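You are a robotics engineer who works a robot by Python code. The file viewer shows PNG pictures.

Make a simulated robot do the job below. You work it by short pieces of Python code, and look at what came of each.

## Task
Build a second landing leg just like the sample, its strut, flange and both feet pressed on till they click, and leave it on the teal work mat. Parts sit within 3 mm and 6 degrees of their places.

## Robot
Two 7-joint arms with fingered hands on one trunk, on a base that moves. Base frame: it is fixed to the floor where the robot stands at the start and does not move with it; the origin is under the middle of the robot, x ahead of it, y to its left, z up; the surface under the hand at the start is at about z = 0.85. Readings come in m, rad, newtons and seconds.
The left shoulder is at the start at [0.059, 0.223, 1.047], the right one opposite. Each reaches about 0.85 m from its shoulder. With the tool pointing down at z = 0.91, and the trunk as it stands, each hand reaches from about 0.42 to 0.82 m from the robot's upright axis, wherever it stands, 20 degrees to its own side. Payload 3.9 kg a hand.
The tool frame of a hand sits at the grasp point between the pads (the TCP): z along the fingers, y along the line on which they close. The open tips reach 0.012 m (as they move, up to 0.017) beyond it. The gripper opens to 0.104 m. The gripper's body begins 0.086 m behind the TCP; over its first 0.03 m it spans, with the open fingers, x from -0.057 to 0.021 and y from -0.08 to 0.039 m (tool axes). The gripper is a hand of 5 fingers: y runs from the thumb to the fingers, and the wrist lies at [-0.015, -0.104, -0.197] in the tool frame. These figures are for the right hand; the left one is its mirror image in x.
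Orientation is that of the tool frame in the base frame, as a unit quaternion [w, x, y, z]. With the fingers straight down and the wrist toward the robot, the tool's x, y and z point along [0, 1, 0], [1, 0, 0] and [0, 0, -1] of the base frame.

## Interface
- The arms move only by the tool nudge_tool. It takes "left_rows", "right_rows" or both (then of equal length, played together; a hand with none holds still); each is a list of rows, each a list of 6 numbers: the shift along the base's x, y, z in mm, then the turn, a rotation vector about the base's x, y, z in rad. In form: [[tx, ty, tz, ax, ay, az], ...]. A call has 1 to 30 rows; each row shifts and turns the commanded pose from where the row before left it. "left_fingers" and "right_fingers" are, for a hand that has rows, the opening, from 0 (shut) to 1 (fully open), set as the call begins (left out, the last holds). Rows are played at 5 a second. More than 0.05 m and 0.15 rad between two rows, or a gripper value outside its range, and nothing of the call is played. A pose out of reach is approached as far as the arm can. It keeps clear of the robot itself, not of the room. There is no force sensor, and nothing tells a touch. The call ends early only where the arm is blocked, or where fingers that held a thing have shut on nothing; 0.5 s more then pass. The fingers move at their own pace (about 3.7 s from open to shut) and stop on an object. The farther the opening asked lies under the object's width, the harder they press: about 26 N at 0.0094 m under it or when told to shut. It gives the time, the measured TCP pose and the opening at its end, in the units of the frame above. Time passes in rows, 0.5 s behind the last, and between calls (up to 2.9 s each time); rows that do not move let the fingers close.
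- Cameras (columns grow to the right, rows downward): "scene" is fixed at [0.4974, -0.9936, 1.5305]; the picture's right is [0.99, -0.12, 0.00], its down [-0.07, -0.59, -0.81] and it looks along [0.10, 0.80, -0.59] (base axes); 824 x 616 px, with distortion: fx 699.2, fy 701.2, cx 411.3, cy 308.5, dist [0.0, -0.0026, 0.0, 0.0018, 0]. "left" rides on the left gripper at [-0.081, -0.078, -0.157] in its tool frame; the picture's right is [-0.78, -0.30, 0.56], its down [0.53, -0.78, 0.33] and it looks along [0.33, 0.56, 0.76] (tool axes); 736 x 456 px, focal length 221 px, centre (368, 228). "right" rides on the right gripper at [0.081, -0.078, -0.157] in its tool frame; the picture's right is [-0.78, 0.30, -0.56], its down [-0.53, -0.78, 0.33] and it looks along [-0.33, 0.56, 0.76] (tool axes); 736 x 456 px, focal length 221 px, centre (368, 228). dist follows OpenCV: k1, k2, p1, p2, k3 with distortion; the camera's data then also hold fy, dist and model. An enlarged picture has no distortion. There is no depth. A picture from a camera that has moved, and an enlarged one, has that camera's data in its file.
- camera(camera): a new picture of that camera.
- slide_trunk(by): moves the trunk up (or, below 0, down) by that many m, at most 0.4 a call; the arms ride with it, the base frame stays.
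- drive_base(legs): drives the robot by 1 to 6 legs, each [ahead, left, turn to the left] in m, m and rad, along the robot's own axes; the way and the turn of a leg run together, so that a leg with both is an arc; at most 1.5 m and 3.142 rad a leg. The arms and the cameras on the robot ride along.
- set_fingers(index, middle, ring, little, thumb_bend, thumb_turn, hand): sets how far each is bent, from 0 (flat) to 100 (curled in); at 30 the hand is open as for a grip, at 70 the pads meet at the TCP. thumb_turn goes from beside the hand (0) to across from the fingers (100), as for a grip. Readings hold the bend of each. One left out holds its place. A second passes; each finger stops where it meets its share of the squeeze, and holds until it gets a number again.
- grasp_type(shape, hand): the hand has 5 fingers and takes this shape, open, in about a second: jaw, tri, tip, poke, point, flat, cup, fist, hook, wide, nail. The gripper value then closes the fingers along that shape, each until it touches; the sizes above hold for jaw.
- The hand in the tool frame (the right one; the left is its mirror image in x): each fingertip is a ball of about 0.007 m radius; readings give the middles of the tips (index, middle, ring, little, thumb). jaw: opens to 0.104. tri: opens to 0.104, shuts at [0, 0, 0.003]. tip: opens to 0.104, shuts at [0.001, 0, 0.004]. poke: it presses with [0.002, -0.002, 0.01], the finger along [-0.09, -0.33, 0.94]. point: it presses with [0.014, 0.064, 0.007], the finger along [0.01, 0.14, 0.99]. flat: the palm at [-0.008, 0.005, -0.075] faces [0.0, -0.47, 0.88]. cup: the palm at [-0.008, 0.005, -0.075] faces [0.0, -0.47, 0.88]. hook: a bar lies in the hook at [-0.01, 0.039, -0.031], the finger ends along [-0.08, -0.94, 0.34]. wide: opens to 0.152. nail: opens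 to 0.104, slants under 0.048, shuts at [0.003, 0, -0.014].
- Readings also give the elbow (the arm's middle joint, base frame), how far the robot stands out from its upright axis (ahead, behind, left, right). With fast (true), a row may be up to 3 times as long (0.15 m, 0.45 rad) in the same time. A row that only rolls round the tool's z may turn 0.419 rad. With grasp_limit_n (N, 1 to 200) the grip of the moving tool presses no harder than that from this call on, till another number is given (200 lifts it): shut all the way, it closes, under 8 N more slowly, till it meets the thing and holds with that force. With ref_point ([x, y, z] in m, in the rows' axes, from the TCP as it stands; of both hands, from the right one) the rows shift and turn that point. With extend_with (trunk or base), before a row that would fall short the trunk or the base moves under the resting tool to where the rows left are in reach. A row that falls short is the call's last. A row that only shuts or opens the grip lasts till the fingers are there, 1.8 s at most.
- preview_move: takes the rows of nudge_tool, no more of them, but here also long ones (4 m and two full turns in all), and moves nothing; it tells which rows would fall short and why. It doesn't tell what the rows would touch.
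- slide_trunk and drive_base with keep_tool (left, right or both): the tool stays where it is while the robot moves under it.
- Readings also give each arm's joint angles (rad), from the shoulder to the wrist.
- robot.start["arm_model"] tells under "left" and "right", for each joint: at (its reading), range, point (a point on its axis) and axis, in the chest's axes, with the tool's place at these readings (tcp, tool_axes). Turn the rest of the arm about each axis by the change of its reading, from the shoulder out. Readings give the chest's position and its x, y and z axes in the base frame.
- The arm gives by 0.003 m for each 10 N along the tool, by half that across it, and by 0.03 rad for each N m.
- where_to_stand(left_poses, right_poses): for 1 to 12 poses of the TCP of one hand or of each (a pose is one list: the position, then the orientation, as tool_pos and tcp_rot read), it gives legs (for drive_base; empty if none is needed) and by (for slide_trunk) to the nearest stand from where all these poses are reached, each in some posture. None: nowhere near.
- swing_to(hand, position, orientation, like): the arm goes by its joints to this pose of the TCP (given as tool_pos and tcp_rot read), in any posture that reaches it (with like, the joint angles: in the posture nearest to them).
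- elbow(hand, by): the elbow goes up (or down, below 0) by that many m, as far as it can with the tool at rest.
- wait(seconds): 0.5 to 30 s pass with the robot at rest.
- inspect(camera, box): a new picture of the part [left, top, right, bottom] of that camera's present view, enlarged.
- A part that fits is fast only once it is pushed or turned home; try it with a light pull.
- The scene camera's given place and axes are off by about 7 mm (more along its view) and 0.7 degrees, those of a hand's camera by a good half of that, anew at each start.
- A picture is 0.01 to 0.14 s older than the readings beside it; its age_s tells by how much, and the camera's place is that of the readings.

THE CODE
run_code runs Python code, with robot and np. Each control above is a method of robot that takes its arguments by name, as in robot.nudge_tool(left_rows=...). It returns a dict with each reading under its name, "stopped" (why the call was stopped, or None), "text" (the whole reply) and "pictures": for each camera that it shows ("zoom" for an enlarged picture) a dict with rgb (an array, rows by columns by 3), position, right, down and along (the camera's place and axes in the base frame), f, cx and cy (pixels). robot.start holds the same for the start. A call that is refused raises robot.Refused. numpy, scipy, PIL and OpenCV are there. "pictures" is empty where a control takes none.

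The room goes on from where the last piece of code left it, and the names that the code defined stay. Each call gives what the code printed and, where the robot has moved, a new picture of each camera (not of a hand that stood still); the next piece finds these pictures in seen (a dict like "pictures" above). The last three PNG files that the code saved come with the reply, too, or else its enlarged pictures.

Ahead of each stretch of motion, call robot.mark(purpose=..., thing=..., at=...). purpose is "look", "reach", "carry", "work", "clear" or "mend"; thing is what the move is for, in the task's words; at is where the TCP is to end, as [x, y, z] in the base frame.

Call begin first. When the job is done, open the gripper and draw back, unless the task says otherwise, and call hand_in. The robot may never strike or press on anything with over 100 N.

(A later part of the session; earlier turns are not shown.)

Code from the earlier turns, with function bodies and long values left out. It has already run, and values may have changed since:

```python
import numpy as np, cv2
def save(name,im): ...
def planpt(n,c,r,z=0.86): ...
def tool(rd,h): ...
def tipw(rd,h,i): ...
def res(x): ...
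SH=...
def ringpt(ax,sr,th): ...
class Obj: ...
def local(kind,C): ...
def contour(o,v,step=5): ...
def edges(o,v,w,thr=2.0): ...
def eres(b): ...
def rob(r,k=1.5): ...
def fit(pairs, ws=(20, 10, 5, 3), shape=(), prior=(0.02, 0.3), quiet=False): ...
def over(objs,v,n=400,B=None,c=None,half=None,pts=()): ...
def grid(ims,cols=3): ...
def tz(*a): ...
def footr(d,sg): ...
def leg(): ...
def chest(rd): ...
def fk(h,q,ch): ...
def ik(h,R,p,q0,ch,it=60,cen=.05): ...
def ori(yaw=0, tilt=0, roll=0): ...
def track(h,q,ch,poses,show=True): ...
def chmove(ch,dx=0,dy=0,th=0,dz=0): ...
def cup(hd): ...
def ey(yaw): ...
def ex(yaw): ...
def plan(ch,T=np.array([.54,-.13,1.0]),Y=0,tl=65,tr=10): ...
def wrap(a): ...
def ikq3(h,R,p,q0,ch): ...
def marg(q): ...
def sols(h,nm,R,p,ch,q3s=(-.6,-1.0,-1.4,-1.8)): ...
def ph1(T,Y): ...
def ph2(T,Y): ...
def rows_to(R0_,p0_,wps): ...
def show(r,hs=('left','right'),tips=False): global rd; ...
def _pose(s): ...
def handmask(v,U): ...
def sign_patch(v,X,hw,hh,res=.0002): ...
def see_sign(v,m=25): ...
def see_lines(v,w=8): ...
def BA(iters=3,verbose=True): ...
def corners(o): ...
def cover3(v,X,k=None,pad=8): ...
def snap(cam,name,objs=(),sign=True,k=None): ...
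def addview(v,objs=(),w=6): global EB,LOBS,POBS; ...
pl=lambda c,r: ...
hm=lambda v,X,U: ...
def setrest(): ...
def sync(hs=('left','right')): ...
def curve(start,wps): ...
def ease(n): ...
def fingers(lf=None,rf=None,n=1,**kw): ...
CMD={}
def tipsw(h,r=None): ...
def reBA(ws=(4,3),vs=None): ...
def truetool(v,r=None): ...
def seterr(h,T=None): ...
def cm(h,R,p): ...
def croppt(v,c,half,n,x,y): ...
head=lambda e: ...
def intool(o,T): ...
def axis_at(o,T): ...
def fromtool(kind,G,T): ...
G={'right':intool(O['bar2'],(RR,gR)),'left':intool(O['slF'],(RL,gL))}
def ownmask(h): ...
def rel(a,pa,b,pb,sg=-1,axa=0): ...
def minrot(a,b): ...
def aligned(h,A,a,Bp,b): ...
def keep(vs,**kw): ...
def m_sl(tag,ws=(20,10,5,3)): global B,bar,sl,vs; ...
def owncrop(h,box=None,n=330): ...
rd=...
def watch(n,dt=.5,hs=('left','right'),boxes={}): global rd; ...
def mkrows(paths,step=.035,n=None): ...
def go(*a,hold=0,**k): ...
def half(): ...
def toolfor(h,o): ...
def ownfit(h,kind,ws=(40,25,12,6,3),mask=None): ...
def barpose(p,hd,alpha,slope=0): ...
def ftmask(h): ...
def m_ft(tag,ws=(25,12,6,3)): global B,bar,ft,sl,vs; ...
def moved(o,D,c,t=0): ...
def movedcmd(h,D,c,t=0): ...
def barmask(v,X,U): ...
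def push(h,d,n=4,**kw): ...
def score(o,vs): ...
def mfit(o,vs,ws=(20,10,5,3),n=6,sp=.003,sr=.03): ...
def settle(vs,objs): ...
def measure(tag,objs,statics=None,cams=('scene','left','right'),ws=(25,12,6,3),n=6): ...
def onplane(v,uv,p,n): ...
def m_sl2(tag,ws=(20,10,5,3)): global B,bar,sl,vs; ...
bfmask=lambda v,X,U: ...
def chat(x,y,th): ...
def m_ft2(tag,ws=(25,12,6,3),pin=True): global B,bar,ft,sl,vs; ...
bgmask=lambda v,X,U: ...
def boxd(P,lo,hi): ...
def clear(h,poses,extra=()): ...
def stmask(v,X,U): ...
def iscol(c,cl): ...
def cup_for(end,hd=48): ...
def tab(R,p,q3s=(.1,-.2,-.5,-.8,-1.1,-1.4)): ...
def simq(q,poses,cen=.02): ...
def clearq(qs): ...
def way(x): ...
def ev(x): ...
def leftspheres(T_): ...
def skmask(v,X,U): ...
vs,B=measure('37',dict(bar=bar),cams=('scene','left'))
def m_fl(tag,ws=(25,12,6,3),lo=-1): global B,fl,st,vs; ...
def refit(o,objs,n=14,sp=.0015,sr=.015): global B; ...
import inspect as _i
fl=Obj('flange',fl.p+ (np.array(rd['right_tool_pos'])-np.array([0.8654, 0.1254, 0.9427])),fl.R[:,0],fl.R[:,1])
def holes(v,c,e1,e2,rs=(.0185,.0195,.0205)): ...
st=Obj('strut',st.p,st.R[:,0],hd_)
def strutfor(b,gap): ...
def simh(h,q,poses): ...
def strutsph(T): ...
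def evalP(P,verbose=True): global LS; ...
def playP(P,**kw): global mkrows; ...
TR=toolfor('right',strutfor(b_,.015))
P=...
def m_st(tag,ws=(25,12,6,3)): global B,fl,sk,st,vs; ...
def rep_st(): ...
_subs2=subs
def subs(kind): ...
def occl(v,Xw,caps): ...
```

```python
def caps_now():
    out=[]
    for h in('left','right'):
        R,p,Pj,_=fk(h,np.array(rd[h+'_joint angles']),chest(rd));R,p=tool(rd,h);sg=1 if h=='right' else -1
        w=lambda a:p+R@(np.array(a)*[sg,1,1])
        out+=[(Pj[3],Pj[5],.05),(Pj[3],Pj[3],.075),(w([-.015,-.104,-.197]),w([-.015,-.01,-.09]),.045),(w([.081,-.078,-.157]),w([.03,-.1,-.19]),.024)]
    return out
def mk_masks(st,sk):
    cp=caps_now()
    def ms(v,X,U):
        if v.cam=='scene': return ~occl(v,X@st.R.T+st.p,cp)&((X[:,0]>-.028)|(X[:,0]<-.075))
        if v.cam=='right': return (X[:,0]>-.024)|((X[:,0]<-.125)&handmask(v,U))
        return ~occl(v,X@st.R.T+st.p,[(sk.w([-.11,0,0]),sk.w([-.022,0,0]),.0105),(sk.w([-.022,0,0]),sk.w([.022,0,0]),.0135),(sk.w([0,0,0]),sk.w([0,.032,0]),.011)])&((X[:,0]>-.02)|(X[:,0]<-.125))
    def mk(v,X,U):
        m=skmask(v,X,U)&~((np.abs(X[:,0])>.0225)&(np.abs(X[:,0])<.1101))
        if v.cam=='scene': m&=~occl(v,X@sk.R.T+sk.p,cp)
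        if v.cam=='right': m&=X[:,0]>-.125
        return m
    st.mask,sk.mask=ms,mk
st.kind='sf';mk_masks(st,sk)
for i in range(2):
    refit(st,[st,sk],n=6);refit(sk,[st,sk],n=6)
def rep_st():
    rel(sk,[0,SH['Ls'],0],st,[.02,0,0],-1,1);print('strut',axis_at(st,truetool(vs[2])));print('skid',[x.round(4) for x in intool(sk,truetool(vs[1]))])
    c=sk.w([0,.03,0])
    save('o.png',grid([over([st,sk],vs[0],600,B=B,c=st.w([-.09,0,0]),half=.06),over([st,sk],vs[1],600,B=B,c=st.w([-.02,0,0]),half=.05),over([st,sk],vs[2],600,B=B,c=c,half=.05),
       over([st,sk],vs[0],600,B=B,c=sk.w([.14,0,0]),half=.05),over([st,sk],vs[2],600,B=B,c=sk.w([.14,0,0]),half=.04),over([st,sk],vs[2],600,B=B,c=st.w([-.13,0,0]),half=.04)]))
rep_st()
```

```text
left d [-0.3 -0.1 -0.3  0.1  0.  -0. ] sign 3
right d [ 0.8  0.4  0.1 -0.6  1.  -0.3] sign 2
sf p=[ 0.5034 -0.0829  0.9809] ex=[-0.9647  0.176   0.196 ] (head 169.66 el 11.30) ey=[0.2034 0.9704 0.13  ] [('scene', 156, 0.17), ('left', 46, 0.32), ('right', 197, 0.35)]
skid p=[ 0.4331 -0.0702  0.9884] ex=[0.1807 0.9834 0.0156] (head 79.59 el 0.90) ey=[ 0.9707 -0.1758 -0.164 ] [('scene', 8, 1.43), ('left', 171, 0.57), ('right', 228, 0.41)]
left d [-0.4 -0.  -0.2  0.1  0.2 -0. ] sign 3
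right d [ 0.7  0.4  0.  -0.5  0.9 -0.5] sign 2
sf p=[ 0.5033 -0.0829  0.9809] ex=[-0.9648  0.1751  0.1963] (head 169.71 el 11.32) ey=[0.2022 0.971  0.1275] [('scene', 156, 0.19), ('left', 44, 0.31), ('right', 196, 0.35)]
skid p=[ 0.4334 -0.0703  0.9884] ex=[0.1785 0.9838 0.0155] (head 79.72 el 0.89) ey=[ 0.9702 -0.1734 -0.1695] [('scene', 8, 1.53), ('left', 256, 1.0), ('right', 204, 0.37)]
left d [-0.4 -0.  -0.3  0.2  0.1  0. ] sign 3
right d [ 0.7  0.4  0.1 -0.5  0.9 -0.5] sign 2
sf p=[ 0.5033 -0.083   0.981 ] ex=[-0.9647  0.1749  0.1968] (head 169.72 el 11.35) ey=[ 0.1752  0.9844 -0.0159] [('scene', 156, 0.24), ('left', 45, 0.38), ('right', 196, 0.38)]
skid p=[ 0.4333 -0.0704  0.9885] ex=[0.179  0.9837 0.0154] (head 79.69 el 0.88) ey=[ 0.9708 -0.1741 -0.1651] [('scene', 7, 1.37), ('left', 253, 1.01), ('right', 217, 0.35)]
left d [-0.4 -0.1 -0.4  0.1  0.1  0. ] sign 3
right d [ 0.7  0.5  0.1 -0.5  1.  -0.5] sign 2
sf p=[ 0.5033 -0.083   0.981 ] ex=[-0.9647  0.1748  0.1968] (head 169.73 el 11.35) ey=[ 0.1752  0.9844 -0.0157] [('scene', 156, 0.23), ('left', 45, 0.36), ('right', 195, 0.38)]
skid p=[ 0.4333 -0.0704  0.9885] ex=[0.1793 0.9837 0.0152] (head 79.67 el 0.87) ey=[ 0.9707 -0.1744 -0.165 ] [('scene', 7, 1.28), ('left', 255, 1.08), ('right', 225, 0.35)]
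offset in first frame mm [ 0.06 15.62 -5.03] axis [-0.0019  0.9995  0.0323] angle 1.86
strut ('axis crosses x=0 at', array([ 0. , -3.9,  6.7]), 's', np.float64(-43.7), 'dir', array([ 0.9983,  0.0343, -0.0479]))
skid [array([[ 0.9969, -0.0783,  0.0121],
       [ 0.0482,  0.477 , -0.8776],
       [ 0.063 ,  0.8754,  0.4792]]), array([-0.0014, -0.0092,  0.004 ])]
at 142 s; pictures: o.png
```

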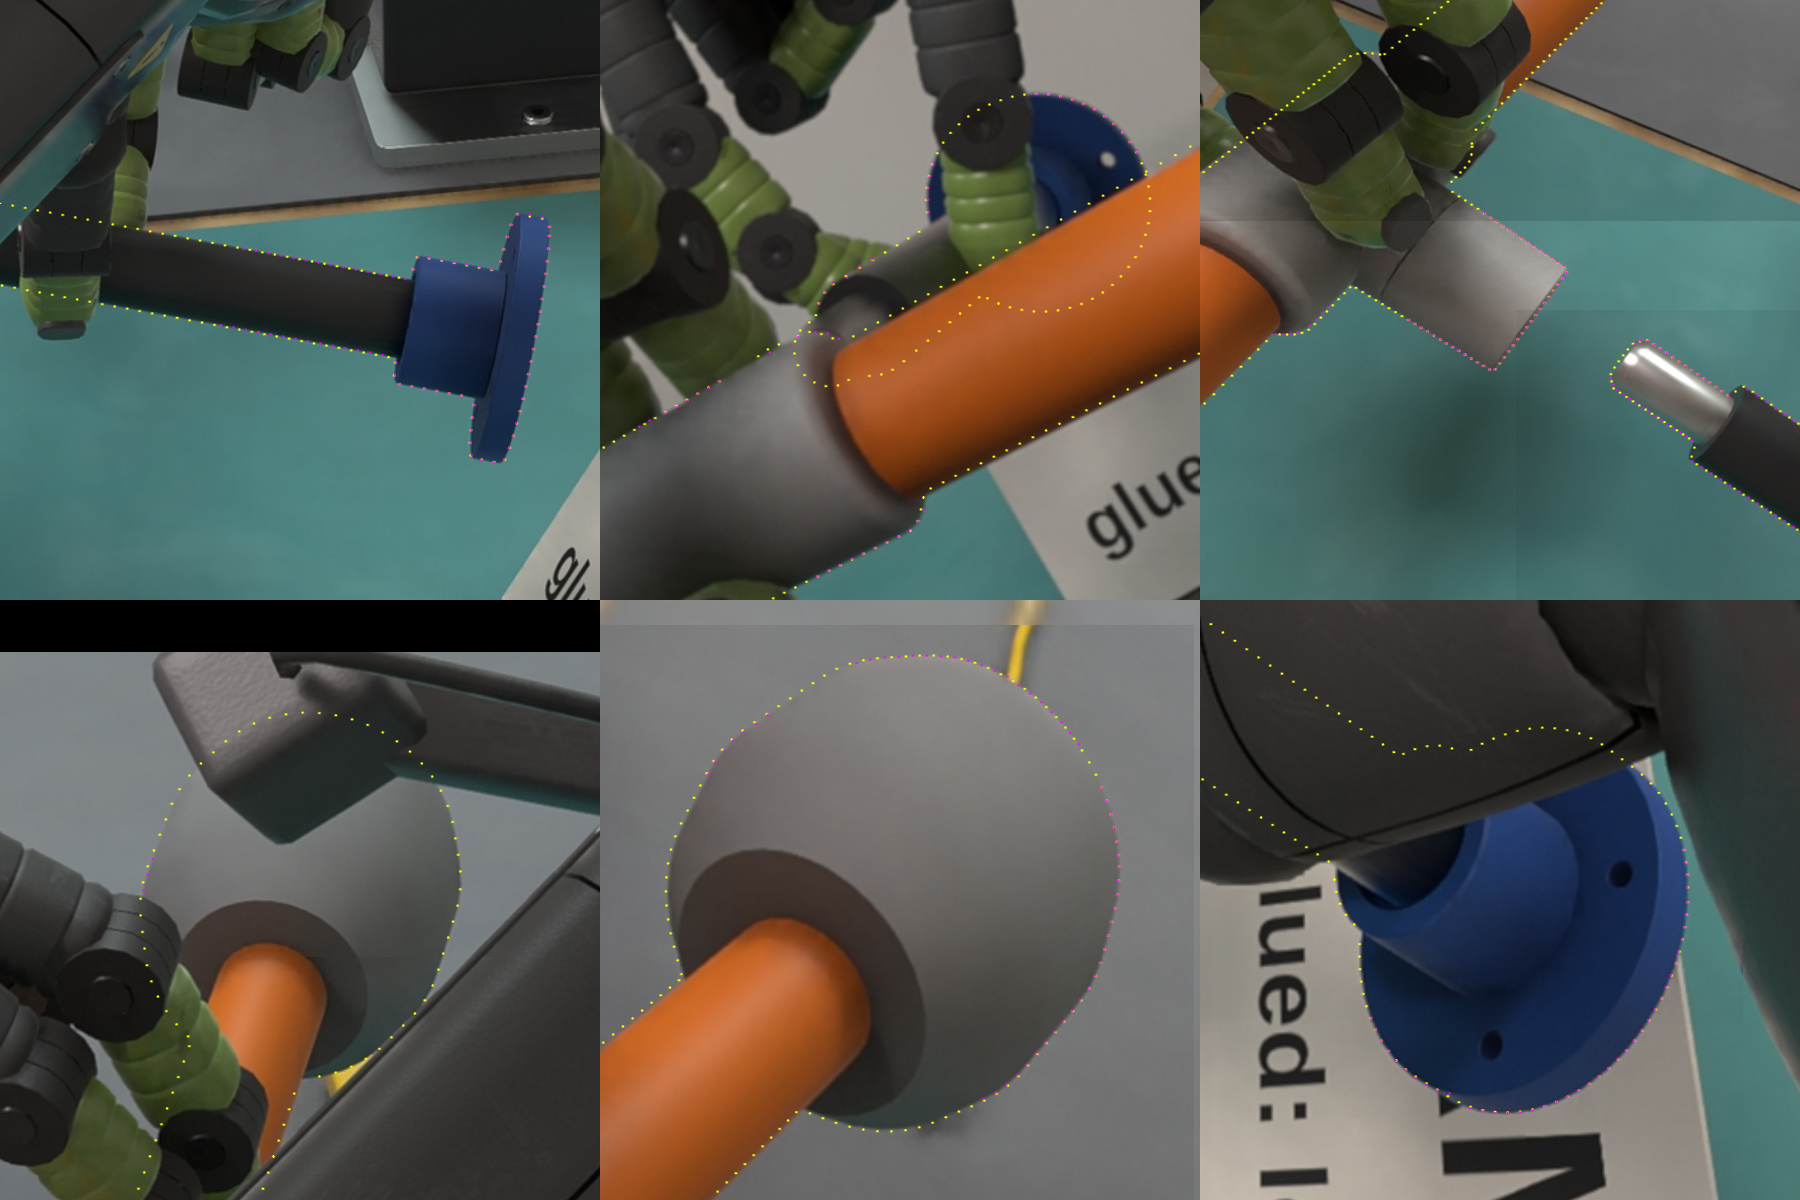

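```python
keep(vs,right=st,left=sk)
def m_st(tag,ws=(20,10,5,3),inside=False):
    global st,sk,vs,B
    st=fromtool('sf',G['right'],tool(rd,'right'));sk=fromtool('skid',G['left'],tool(rd,'left'));mk_masks(st,sk)
    if inside:
        m0=st.mask;m1=sk.mask
        st.mask=lambda v,X,U:m0(v,X,U)&((((X@st.R.T+st.p)-sk.p)@sk.R[:,1]>SH['Ls']+.002)|(X[:,0]<-.002))
        sk.mask=lambda v,X,U:m1(v,X,U)
    vs,B=measure(tag,dict(st=st,sk=sk),ws=ws)
    mfit(st,vs,(10,5,3),5,.0015,.015);refit(sk,[st,sk],n=5)
    rep_st()
Tn=aligned('right',st.w([.02,0,0]),st.R[:,0],sk.w([0,SH['Ls']+.002,0]),-sk.R[:,1])
robot.mark(purpose='carry',thing='strut pin to the socket of the tee',at=Tn[1].tolist())
r=go(right=[Tn],n=4,tips=True)
m_st('44')
```

```text
t 143.0 stopped None base [0.0785, 0.0373, 0.278] chest [0.0578, 0.0297, 1.1964]
right [0.5313, -0.0861, 0.9791] [-0.052, 0.081, 0.992, 0.077] w 0.0034 tri [68.0, 69.0, 100.0, 100.0, 69.0, 100.0] q [0.592, 1.068, -0.414, 1.916, 1.745, -1.281, -0.553] elbow [0.3319, -0.4115, 1.0664]
   tips [[0.0093, 0.009, 0.0042], [-0.009, 0.0084, 0.004], [-0.0251, -0.0035, -0.0646], [-0.0373, -0.006, -0.0699], [0.0014, -0.0164, 0.0039]]
right joints allow a turn about the tool's z of : [3.142, -2.793]
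    right meas-cmd mm [-0.4 -1.9  0.1] deg [-0.24  0.2   0.  ]
left d [-0.2 -0.1 -0.4  0.3  0.1 -0.3] sign 3
right d [ 0.9  0.2 -0.2 -0.2  0.8  0. ] sign 2
sf p=[ 0.4889 -0.0808  0.979 ] ex=[-0.9705  0.1766  0.1639] (head 169.69 el 9.44) ey=[0.2121 0.949  0.2332] [('scene', 157, 0.32), ('left', 37, 0.4), ('right', 202, 0.88)]
skid p=[ 0.4333 -0.071   0.9882] ex=[0.1811 0.9834 0.0131] (head 79.57 el 0.75) ey=[ 0.9708 -0.1766 -0.1623] [('left', 269, 1.08), ('right', 244, 0.51)]
left d [-0.2 -0.1 -0.4  0.3  0.1 -0.3] sign 3
right d [ 0.9  0.2 -0.2 -0.2  0.8 -0. ] sign 2
sf p=[ 0.4889 -0.0808  0.979 ] ex=[-0.9705  0.1765  0.1645] (head 169.69 el 9.47) ey=[0.2339 0.855  0.4629] [('scene', 154, 0.38), ('left', 37, 0.38), ('right', 200, 0.74)]
skid p=[ 0.4333 -0.071   0.9882] ex=[0.1811 0.9834 0.0131] (head 79.57 el 0.75) ey=[ 0.9708 -0.1766 -0.1623] [('left', 270, 1.07), ('right', 244, 0.51)]
offset in first frame mm [ 0.35  1.43 -0.19] axis [0.     1.     0.0022] angle 0.12
strut ('axis crosses x=0 at', array([ 0. , -3.4,  7.4]), 's', np.float64(-43.3), 'dir', array([ 0.9985,  0.0315, -0.0458]))
skid [array([[ 0.9968, -0.0792,  0.0096],
       [ 0.0466,  0.4798, -0.8762],
       [ 0.0648,  0.8738,  0.4819]]), array([-0.0016, -0.0094,  0.0043])]
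at 143 s; pictures: scene, right, o.png
```

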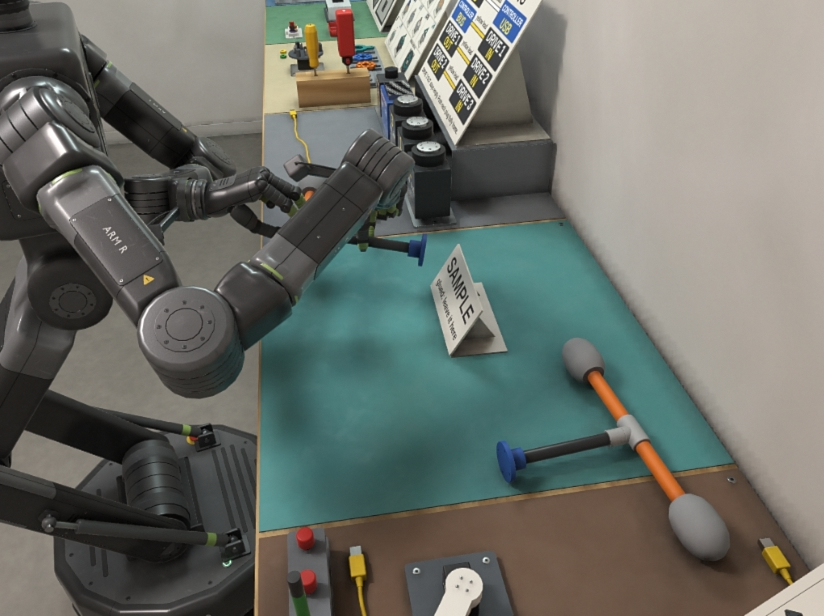

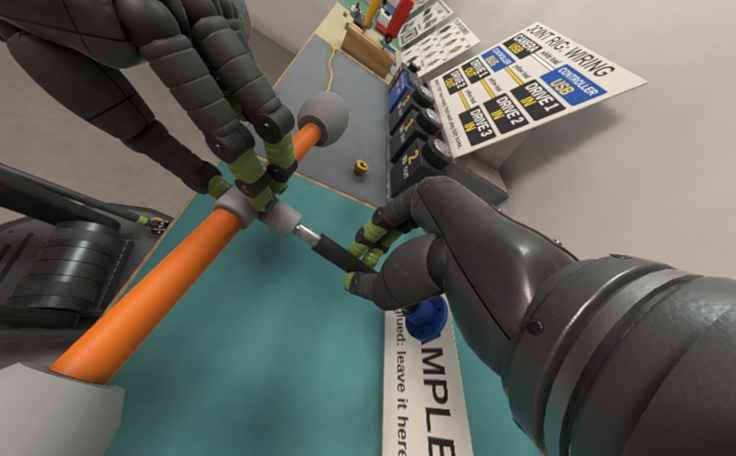

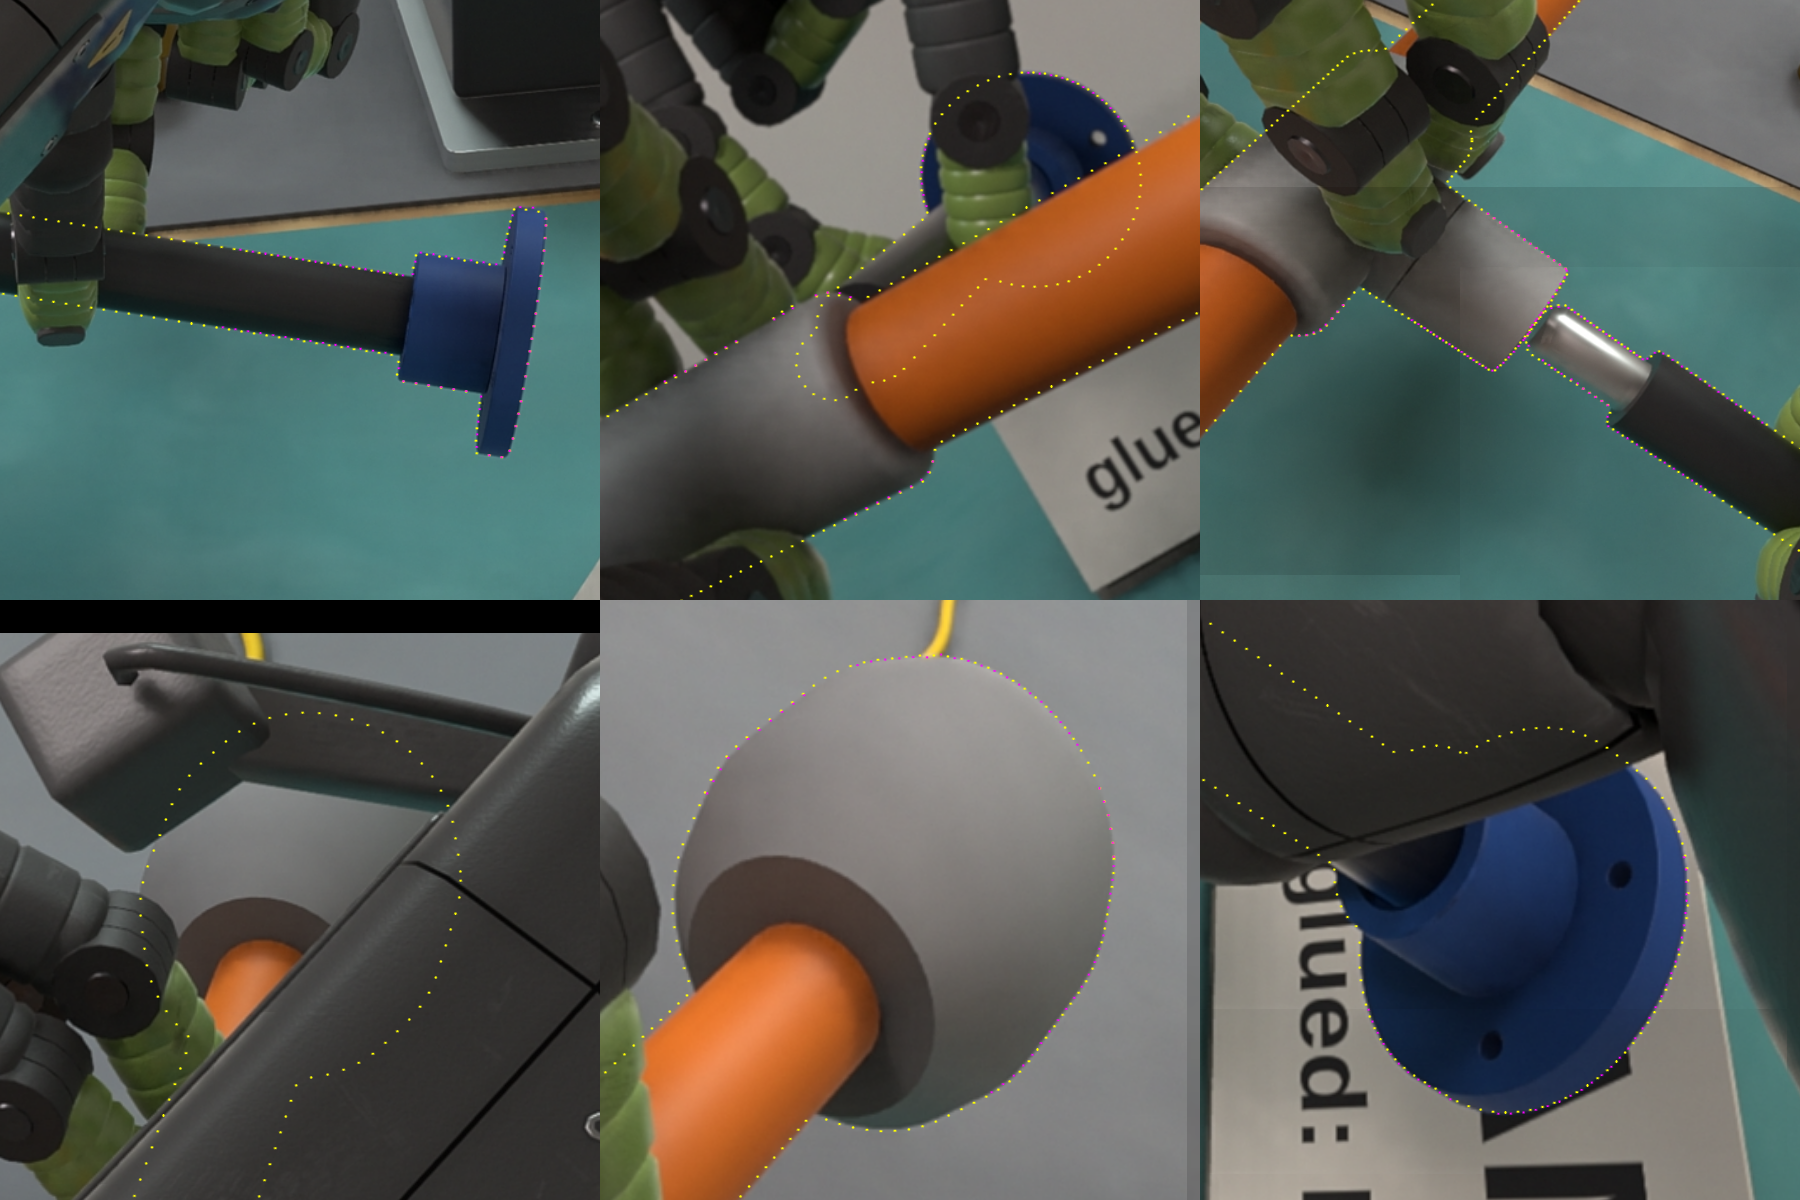

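```python
keep(vs,right=st,left=sk)
ax_in=-sk.R[:,1].copy()
robot.mark(purpose='work',thing='press the strut into the tee',at=(CMD['right'][1]+ax_in*.022).tolist())
r=push('right',ax_in*.010,n=4)
m_st('45',ws=(12,6,3),inside=True)
```

```text
t 144.2 stopped None base [0.0785, 0.0373, 0.278] chest [0.0578, 0.0297, 1.1964]
right [0.5216, -0.0833, 0.9806] [-0.052, 0.08, 0.992, 0.077] w 0.0034 tri [68.0, 69.0, 100.0, 100.0, 69.0, 100.0] q [0.569, 1.086, -0.403, 1.958, 1.747, -1.264, -0.531] elbow [0.3264, -0.4184, 1.0712]
   tips [[0.0093, 0.009, 0.0042], [-0.009, 0.0084, 0.004], [-0.0251, -0.0035, -0.0646], [-0.0373, -0.006, -0.0699], [0.0014, -0.0164, 0.0039]]
right joints allow a turn about the tool's z of : [2.967, -2.793]
    right meas-cmd mm [-0.4 -0.8 -0. ] deg [-0.23  0.19  0.12]
left d [-0.2 -0.1 -0.4  0.4  0.2 -0.2] sign 3
right d [ 0.6  0.3 -0.2 -0.2  0.5 -0. ] sign 2
sf p=[ 0.4788 -0.079   0.9802] ex=[-0.9703  0.1777  0.1644] (head 169.62 el 9.46) ey=[0.2153 0.9438 0.2508] [('scene', 155, 0.18), ('left', 37, 0.22), ('right', 163, 0.46)]
skid p=[ 0.4332 -0.0709  0.9882] ex=[0.1812 0.9834 0.0139] (head 79.56 el 0.80) ey=[ 0.9702 -0.1764 -0.1659] [('left', 254, 0.99), ('right', 247, 0.42)]
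left d [-0.2 -0.1 -0.4  0.4  0.2 -0.2] sign 3
right d [ 0.6  0.3 -0.1 -0.3  0.5 -0.1] sign 2
sf p=[ 0.4788 -0.0791  0.9802] ex=[-0.9702  0.1778  0.1644] (head 169.61 el 9.46) ey=[0.1908 0.9793 0.0668] [('scene', 156, 0.17), ('left', 35, 0.21), ('right', 162, 0.42)]
skid p=[ 0.4332 -0.0709  0.9882] ex=[0.1813 0.9833 0.0139] (head 79.56 el 0.79) ey=[ 0.9703 -0.1765 -0.1654] [('left', 253, 1.04), ('right', 252, 0.42)]
offset in first frame mm [ 0.19 -8.85  0.24] axis [-0.0013  1.     -0.0011] angle 0.1
strut ('axis crosses x=0 at', array([ 0. , -4.5,  7.3]), 's', np.float64(-43.4), 'dir', array([ 0.9984,  0.035 , -0.0451]))
skid [array([[ 0.9968, -0.0792,  0.0105],
       [ 0.0472,  0.477 , -0.8777],
       [ 0.0645,  0.8753,  0.4792]]), array([-0.0014, -0.0093,  0.0041])]
at 144 s; pictures: scene, right, o.png
```

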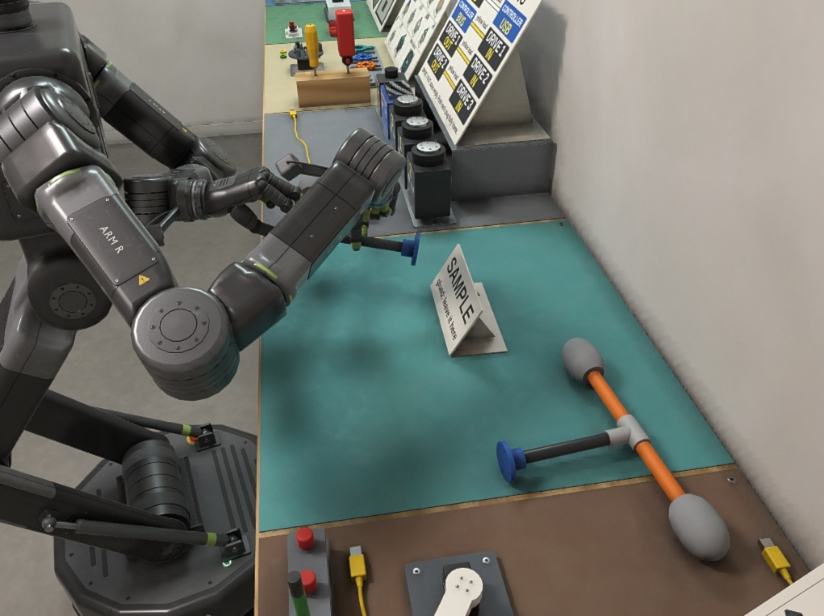

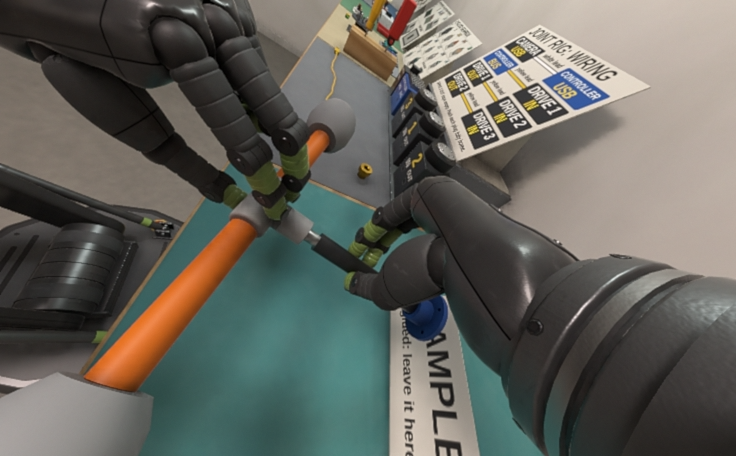

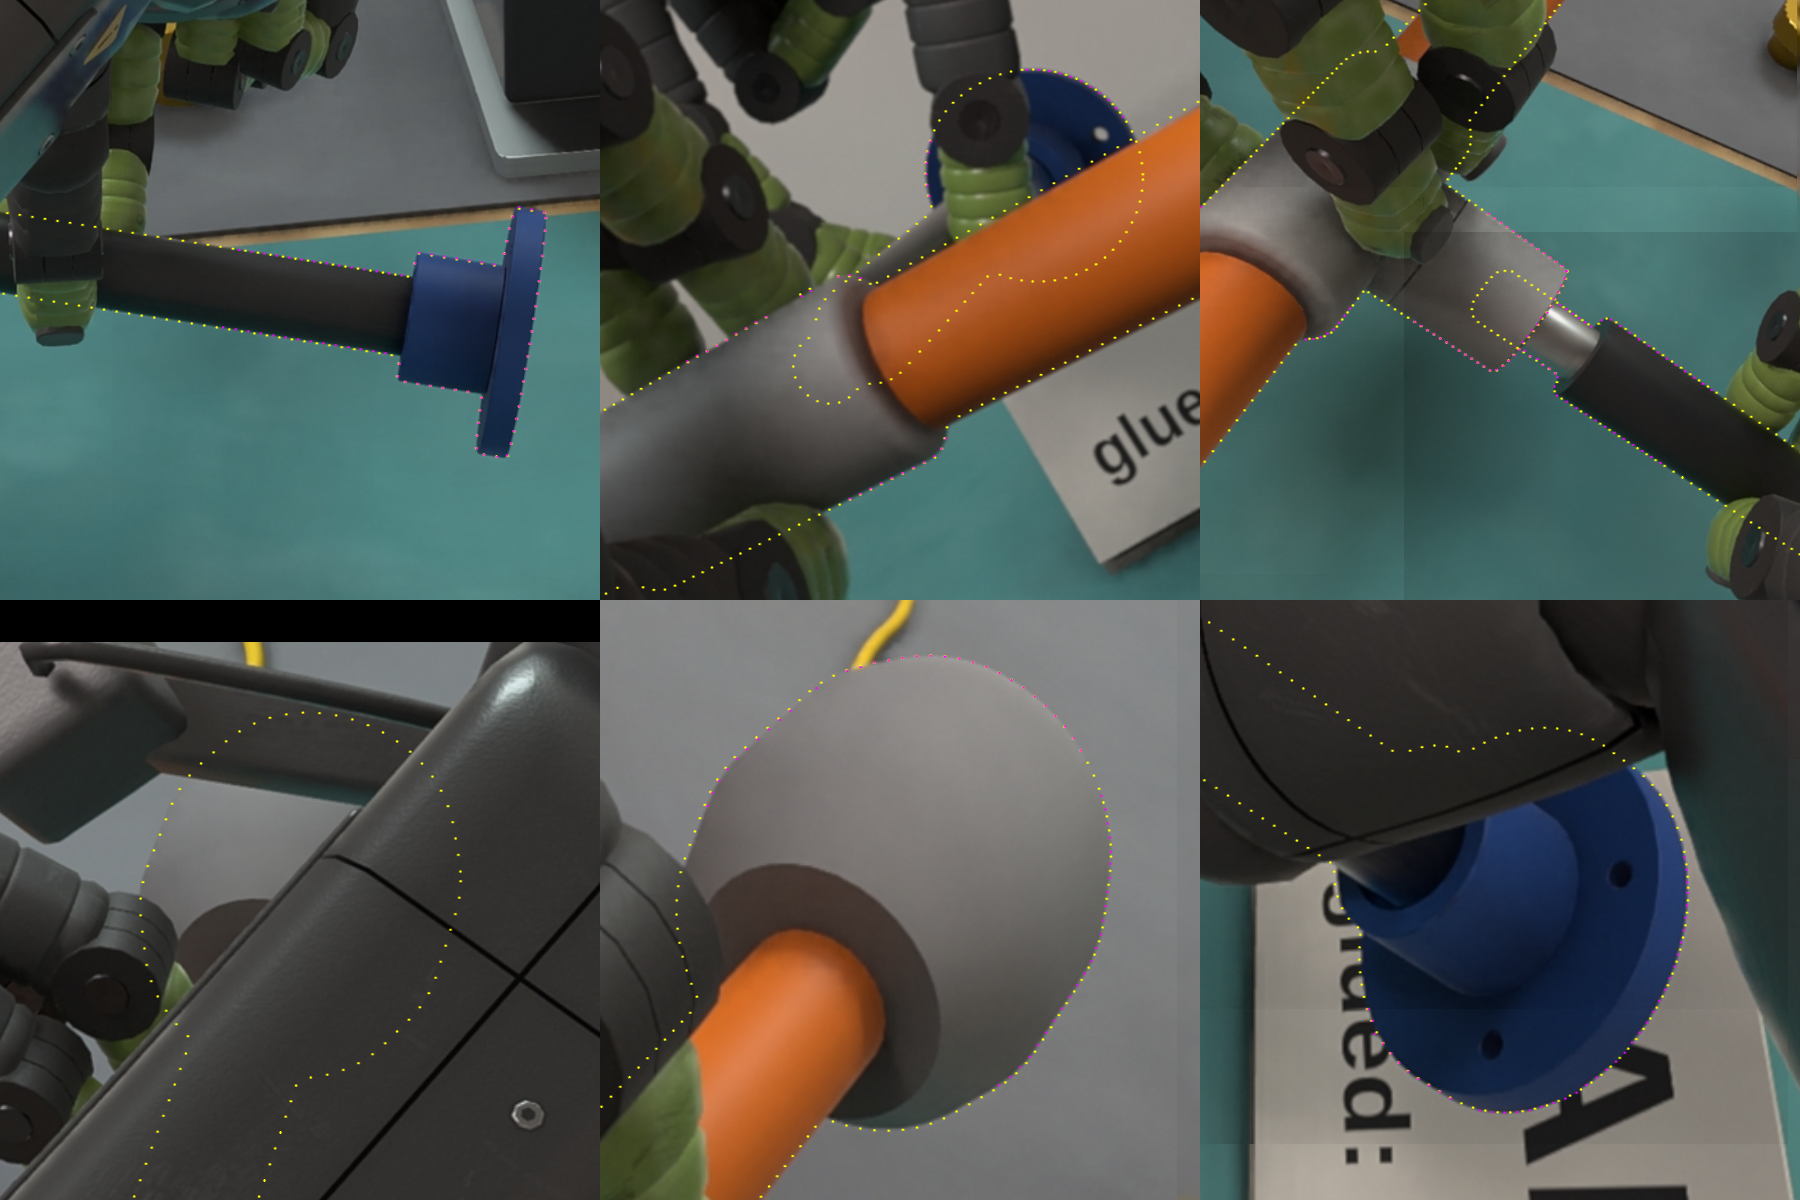

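```python
keep(vs,right=st,left=sk);G0={h:G[h] for h in G}
NEU=CMD['right'][1]+ax_in*.01115
pL0=np.array(rd['left_tool_pos'])
r=push('right',ax_in*.0205,n=7)
print('left moved',((np.array(rd['left_tool_pos'])-pL0)*1000).round(1),rd['left_fingertips'],rd['left_gripper_width'])
m_st('46',ws=(30,15,6,3),inside=True)
```

```text
t 146.0 stopped None base [0.0785, 0.0373, 0.278] chest [0.0577, 0.0297, 1.1964]
right [0.505, -0.0803, 0.9836] [-0.047, 0.082, 0.992, 0.078] w 0.0033 tri [68.0, 69.0, 100.0, 100.0, 69.0, 100.0] q [0.532, 1.121, -0.382, 2.032, 1.745, -1.23, -0.489] elbow [0.3183, -0.4273, 1.0714]
   tips [[0.0093, 0.009, 0.0042], [-0.009, 0.0084, 0.004], [-0.0251, -0.0035, -0.0646], [-0.0373, -0.006, -0.0699], [-0.0003, -0.0175, 0.0039]]
right joints allow a turn about the tool's z of : [2.967, -2.793]
    right meas-cmd mm [ 2.9 -1.4 -0.4] deg [-0.18 -0.37 -0.16]
left moved [-4.   0.1  1.7] [[-0.0086, 0.0056, 0.0042], [0.0091, 0.0072, 0.0043], [0.0252, -0.0042, -0.0664], [0.0363, -0.0048, -0.0707], [0.0002, -0.0284, 0.0027]] 0.0135
left d [-0.4  0.3 -0.5 -0.6  0.3  0.3] sign 3
right d [-0.8  0.7 -0.5 -1.4 -0.8  0.7] sign 2
sf p=[ 0.4634 -0.0762  0.9832] ex=[-0.975   0.1704  0.1425] (head 170.09 el 8.20) ey=[0.1742 0.9846 0.0144] [('scene', 157, 0.28), ('left', 41, 0.26), ('right', 124, 0.5)]
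skid p=[ 0.428  -0.0705  0.9888] ex=[0.1721 0.9849 0.0171] (head 80.09 el 0.98) ey=[ 0.9762 -0.1682 -0.1372] [('scene', 39, 0.26), ('left', 260, 1.64), ('right', 255, 0.41)]
left d [-0.4  0.3 -0.5 -0.6  0.3  0.3] sign 3
right d [-0.8  0.7 -0.5 -1.4 -0.8  0.7] sign 2
sf p=[ 0.4634 -0.0762  0.9832] ex=[-0.975   0.1705  0.1424] (head 170.08 el 8.19) ey=[ 0.16    0.9836 -0.0827] [('scene', 156, 0.28), ('left', 41, 0.31), ('right', 128, 0.52)]
skid p=[ 0.428  -0.0705  0.9888] ex=[0.1721 0.9849 0.0171] (head 80.09 el 0.98) ey=[ 0.9762 -0.1682 -0.1372] [('scene', 39, 0.26), ('left', 260, 1.65), ('right', 255, 0.4)]
offset in first frame mm [  0.44 -19.55   0.51] axis [-0.0026  1.      0.0052] angle 0.34
strut ('axis crosses x=0 at', array([ 0. , -2.7,  5.3]), 's', np.float64(-41.1), 'dir', array([ 0.9992,  0.0201, -0.0332]))
skid [array([[ 0.9977, -0.0667,  0.0131],
       [ 0.0452,  0.5066, -0.861 ],
       [ 0.0508,  0.8596,  0.5084]]), array([-0.0016, -0.0105,  0.0039])]
at 146 s; pictures: scene, right, left, o.png
```

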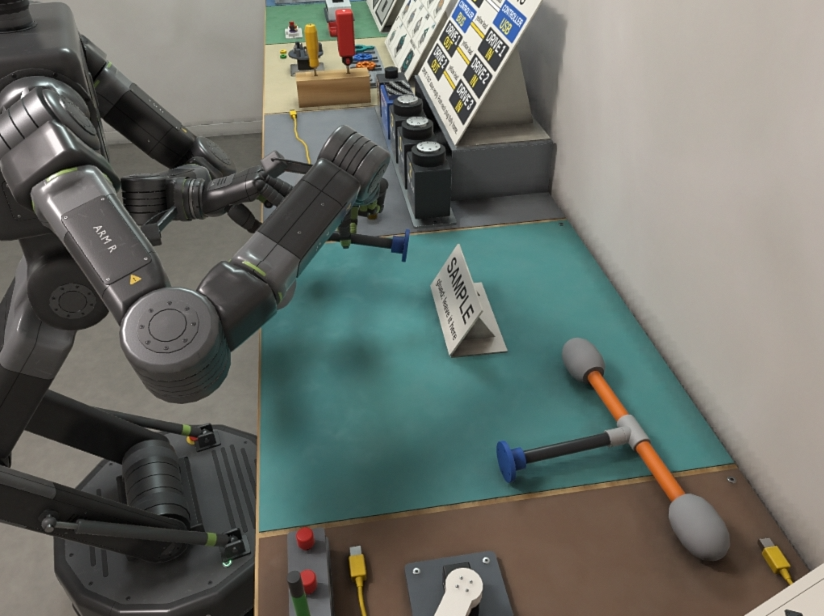

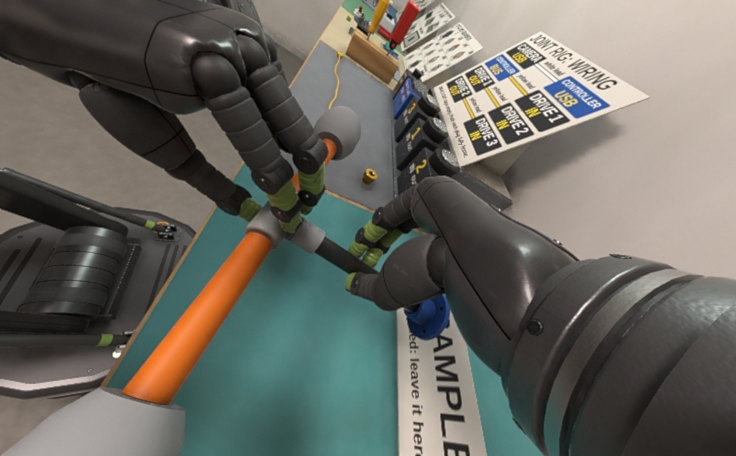

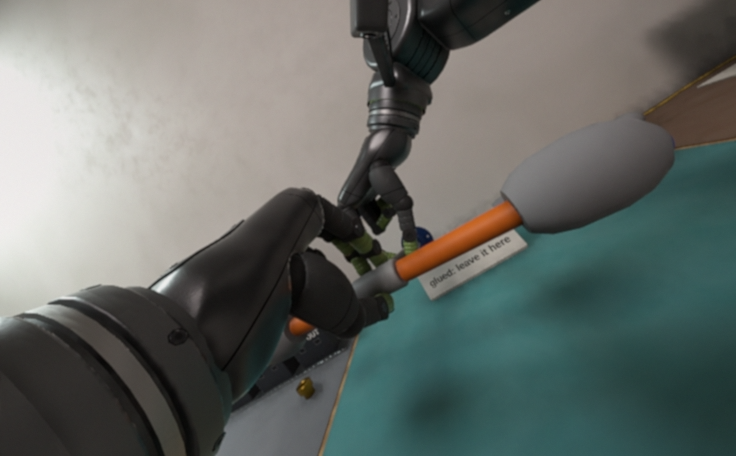

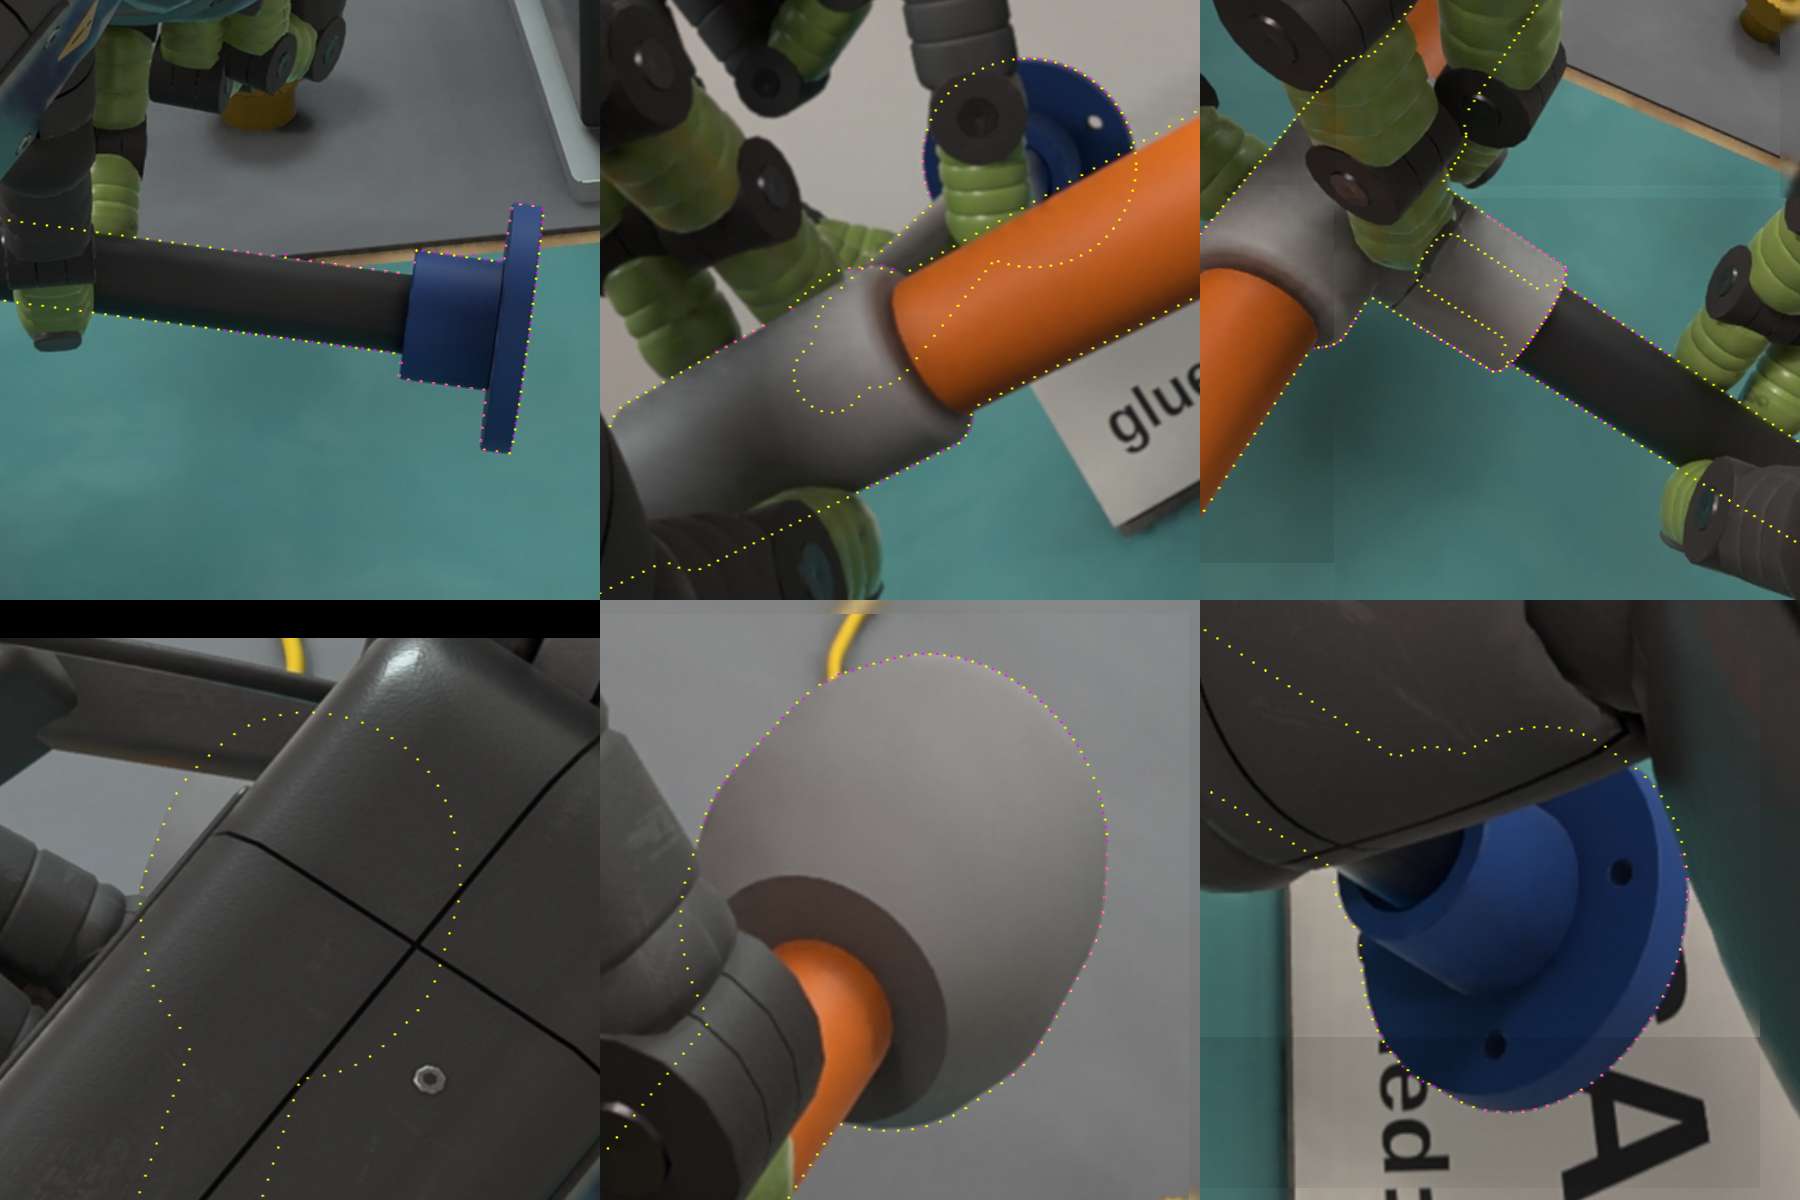

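```python
keep(vs,right=st,left=sk)
robot.mark(purpose='work',thing='light pull on the strut to check the click',at=(NEU-ax_in*.0045).tolist())
r=push('right',NEU-ax_in*.0045-CMD['right'][1],n=5)
print('left moved',((np.array(rd['left_tool_pos'])-pL0)*1000).round(1),rd['left_fingertips'],rd['left_gripper_width'])
m_st('47',ws=(30,15,6,3),inside=True)
```

```text
t 147.3 stopped None base [0.0785, 0.0373, 0.278] chest [0.0578, 0.0297, 1.1964]
right [0.5134, -0.0823, 0.9815] [-0.053, 0.079, 0.992, 0.078] w 0.003 tri [68.0, 69.0, 100.0, 100.0, 69.0, 100.0] q [0.553, 1.098, -0.396, 1.986, 1.751, -1.255, -0.515] elbow [0.3262, -0.4248, 1.0693]
   tips [[0.0093, 0.009, 0.0042], [-0.009, 0.0082, 0.0033], [-0.0251, -0.0035, -0.0646], [-0.0373, -0.006, -0.0699], [0.0014, -0.0176, 0.0037]]
right joints allow a turn about the tool's z of : [2.967, -2.793]
    right meas-cmd mm [-2.1 -1.  -0.2] deg [-0.11  0.29  0.23]
left moved [2.4 0.8 0.2] [[-0.009, 0.007, 0.0034], [0.0092, 0.0098, 0.0048], [0.0252, -0.0042, -0.0664], [0.0363, -0.0048, -0.0707], [-0.0002, -0.0257, 0.0034]] 0.013
left d [-0.3 -0.3 -0.6  0.2  0.1 -0.2] sign 3
right d [-0.3 -0.4 -0.  -0.3 -0.2  0.8] sign 2
sf p=[ 0.4702 -0.0771  0.9813] ex=[-0.9668  0.1905  0.1701] (head 168.86 el 9.80) ey=[ 0.1615  0.972  -0.1706] [('scene', 155, 0.26), ('left', 27, 0.27), ('right', 129, 0.6)]
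skid p=[ 0.4351 -0.0701  0.9875] ex=[0.1947 0.9808 0.0143] (head 78.77 el 0.82) ey=[ 0.9655 -0.1891 -0.1791] [('scene', 24, 0.95), ('left', 253, 1.59), ('right', 235, 0.42)]
left d [-0.3 -0.4 -0.6  0.2  0.  -0.1] sign 3
right d [-0.3 -0.4 -0.  -0.3 -0.3  0.8] sign 2
sf p=[ 0.4702 -0.0771  0.9813] ex=[-0.9668  0.1905  0.1703] (head 168.86 el 9.80) ey=[ 0.1736  0.9787 -0.1092] [('scene', 155, 0.25), ('left', 25, 0.33), ('right', 130, 0.62)]
skid p=[ 0.4352 -0.0701  0.9875] ex=[0.1949 0.9807 0.0143] (head 78.76 el 0.82) ey=[ 0.9658 -0.1894 -0.1772] [('scene', 22, 0.97), ('left', 252, 1.58), ('right', 247, 0.44)]
offset in first frame mm [ -0.11 -19.57  -0.1 ] axis [-0.0008  1.     -0.0071] angle 0.41
strut ('axis crosses x=0 at', array([ 0. , -4.4,  6.9]), 's', np.float64(-42.8), 'dir', array([ 0.9977,  0.0503, -0.0457]))
skid [array([[ 0.9952, -0.0971,  0.0156],
       [ 0.0591,  0.464 , -0.8839],
       [ 0.0786,  0.8805,  0.4675]]), array([-0.0014, -0.0104,  0.0046])]
at 147 s; pictures: scene, right, left, o.png
```

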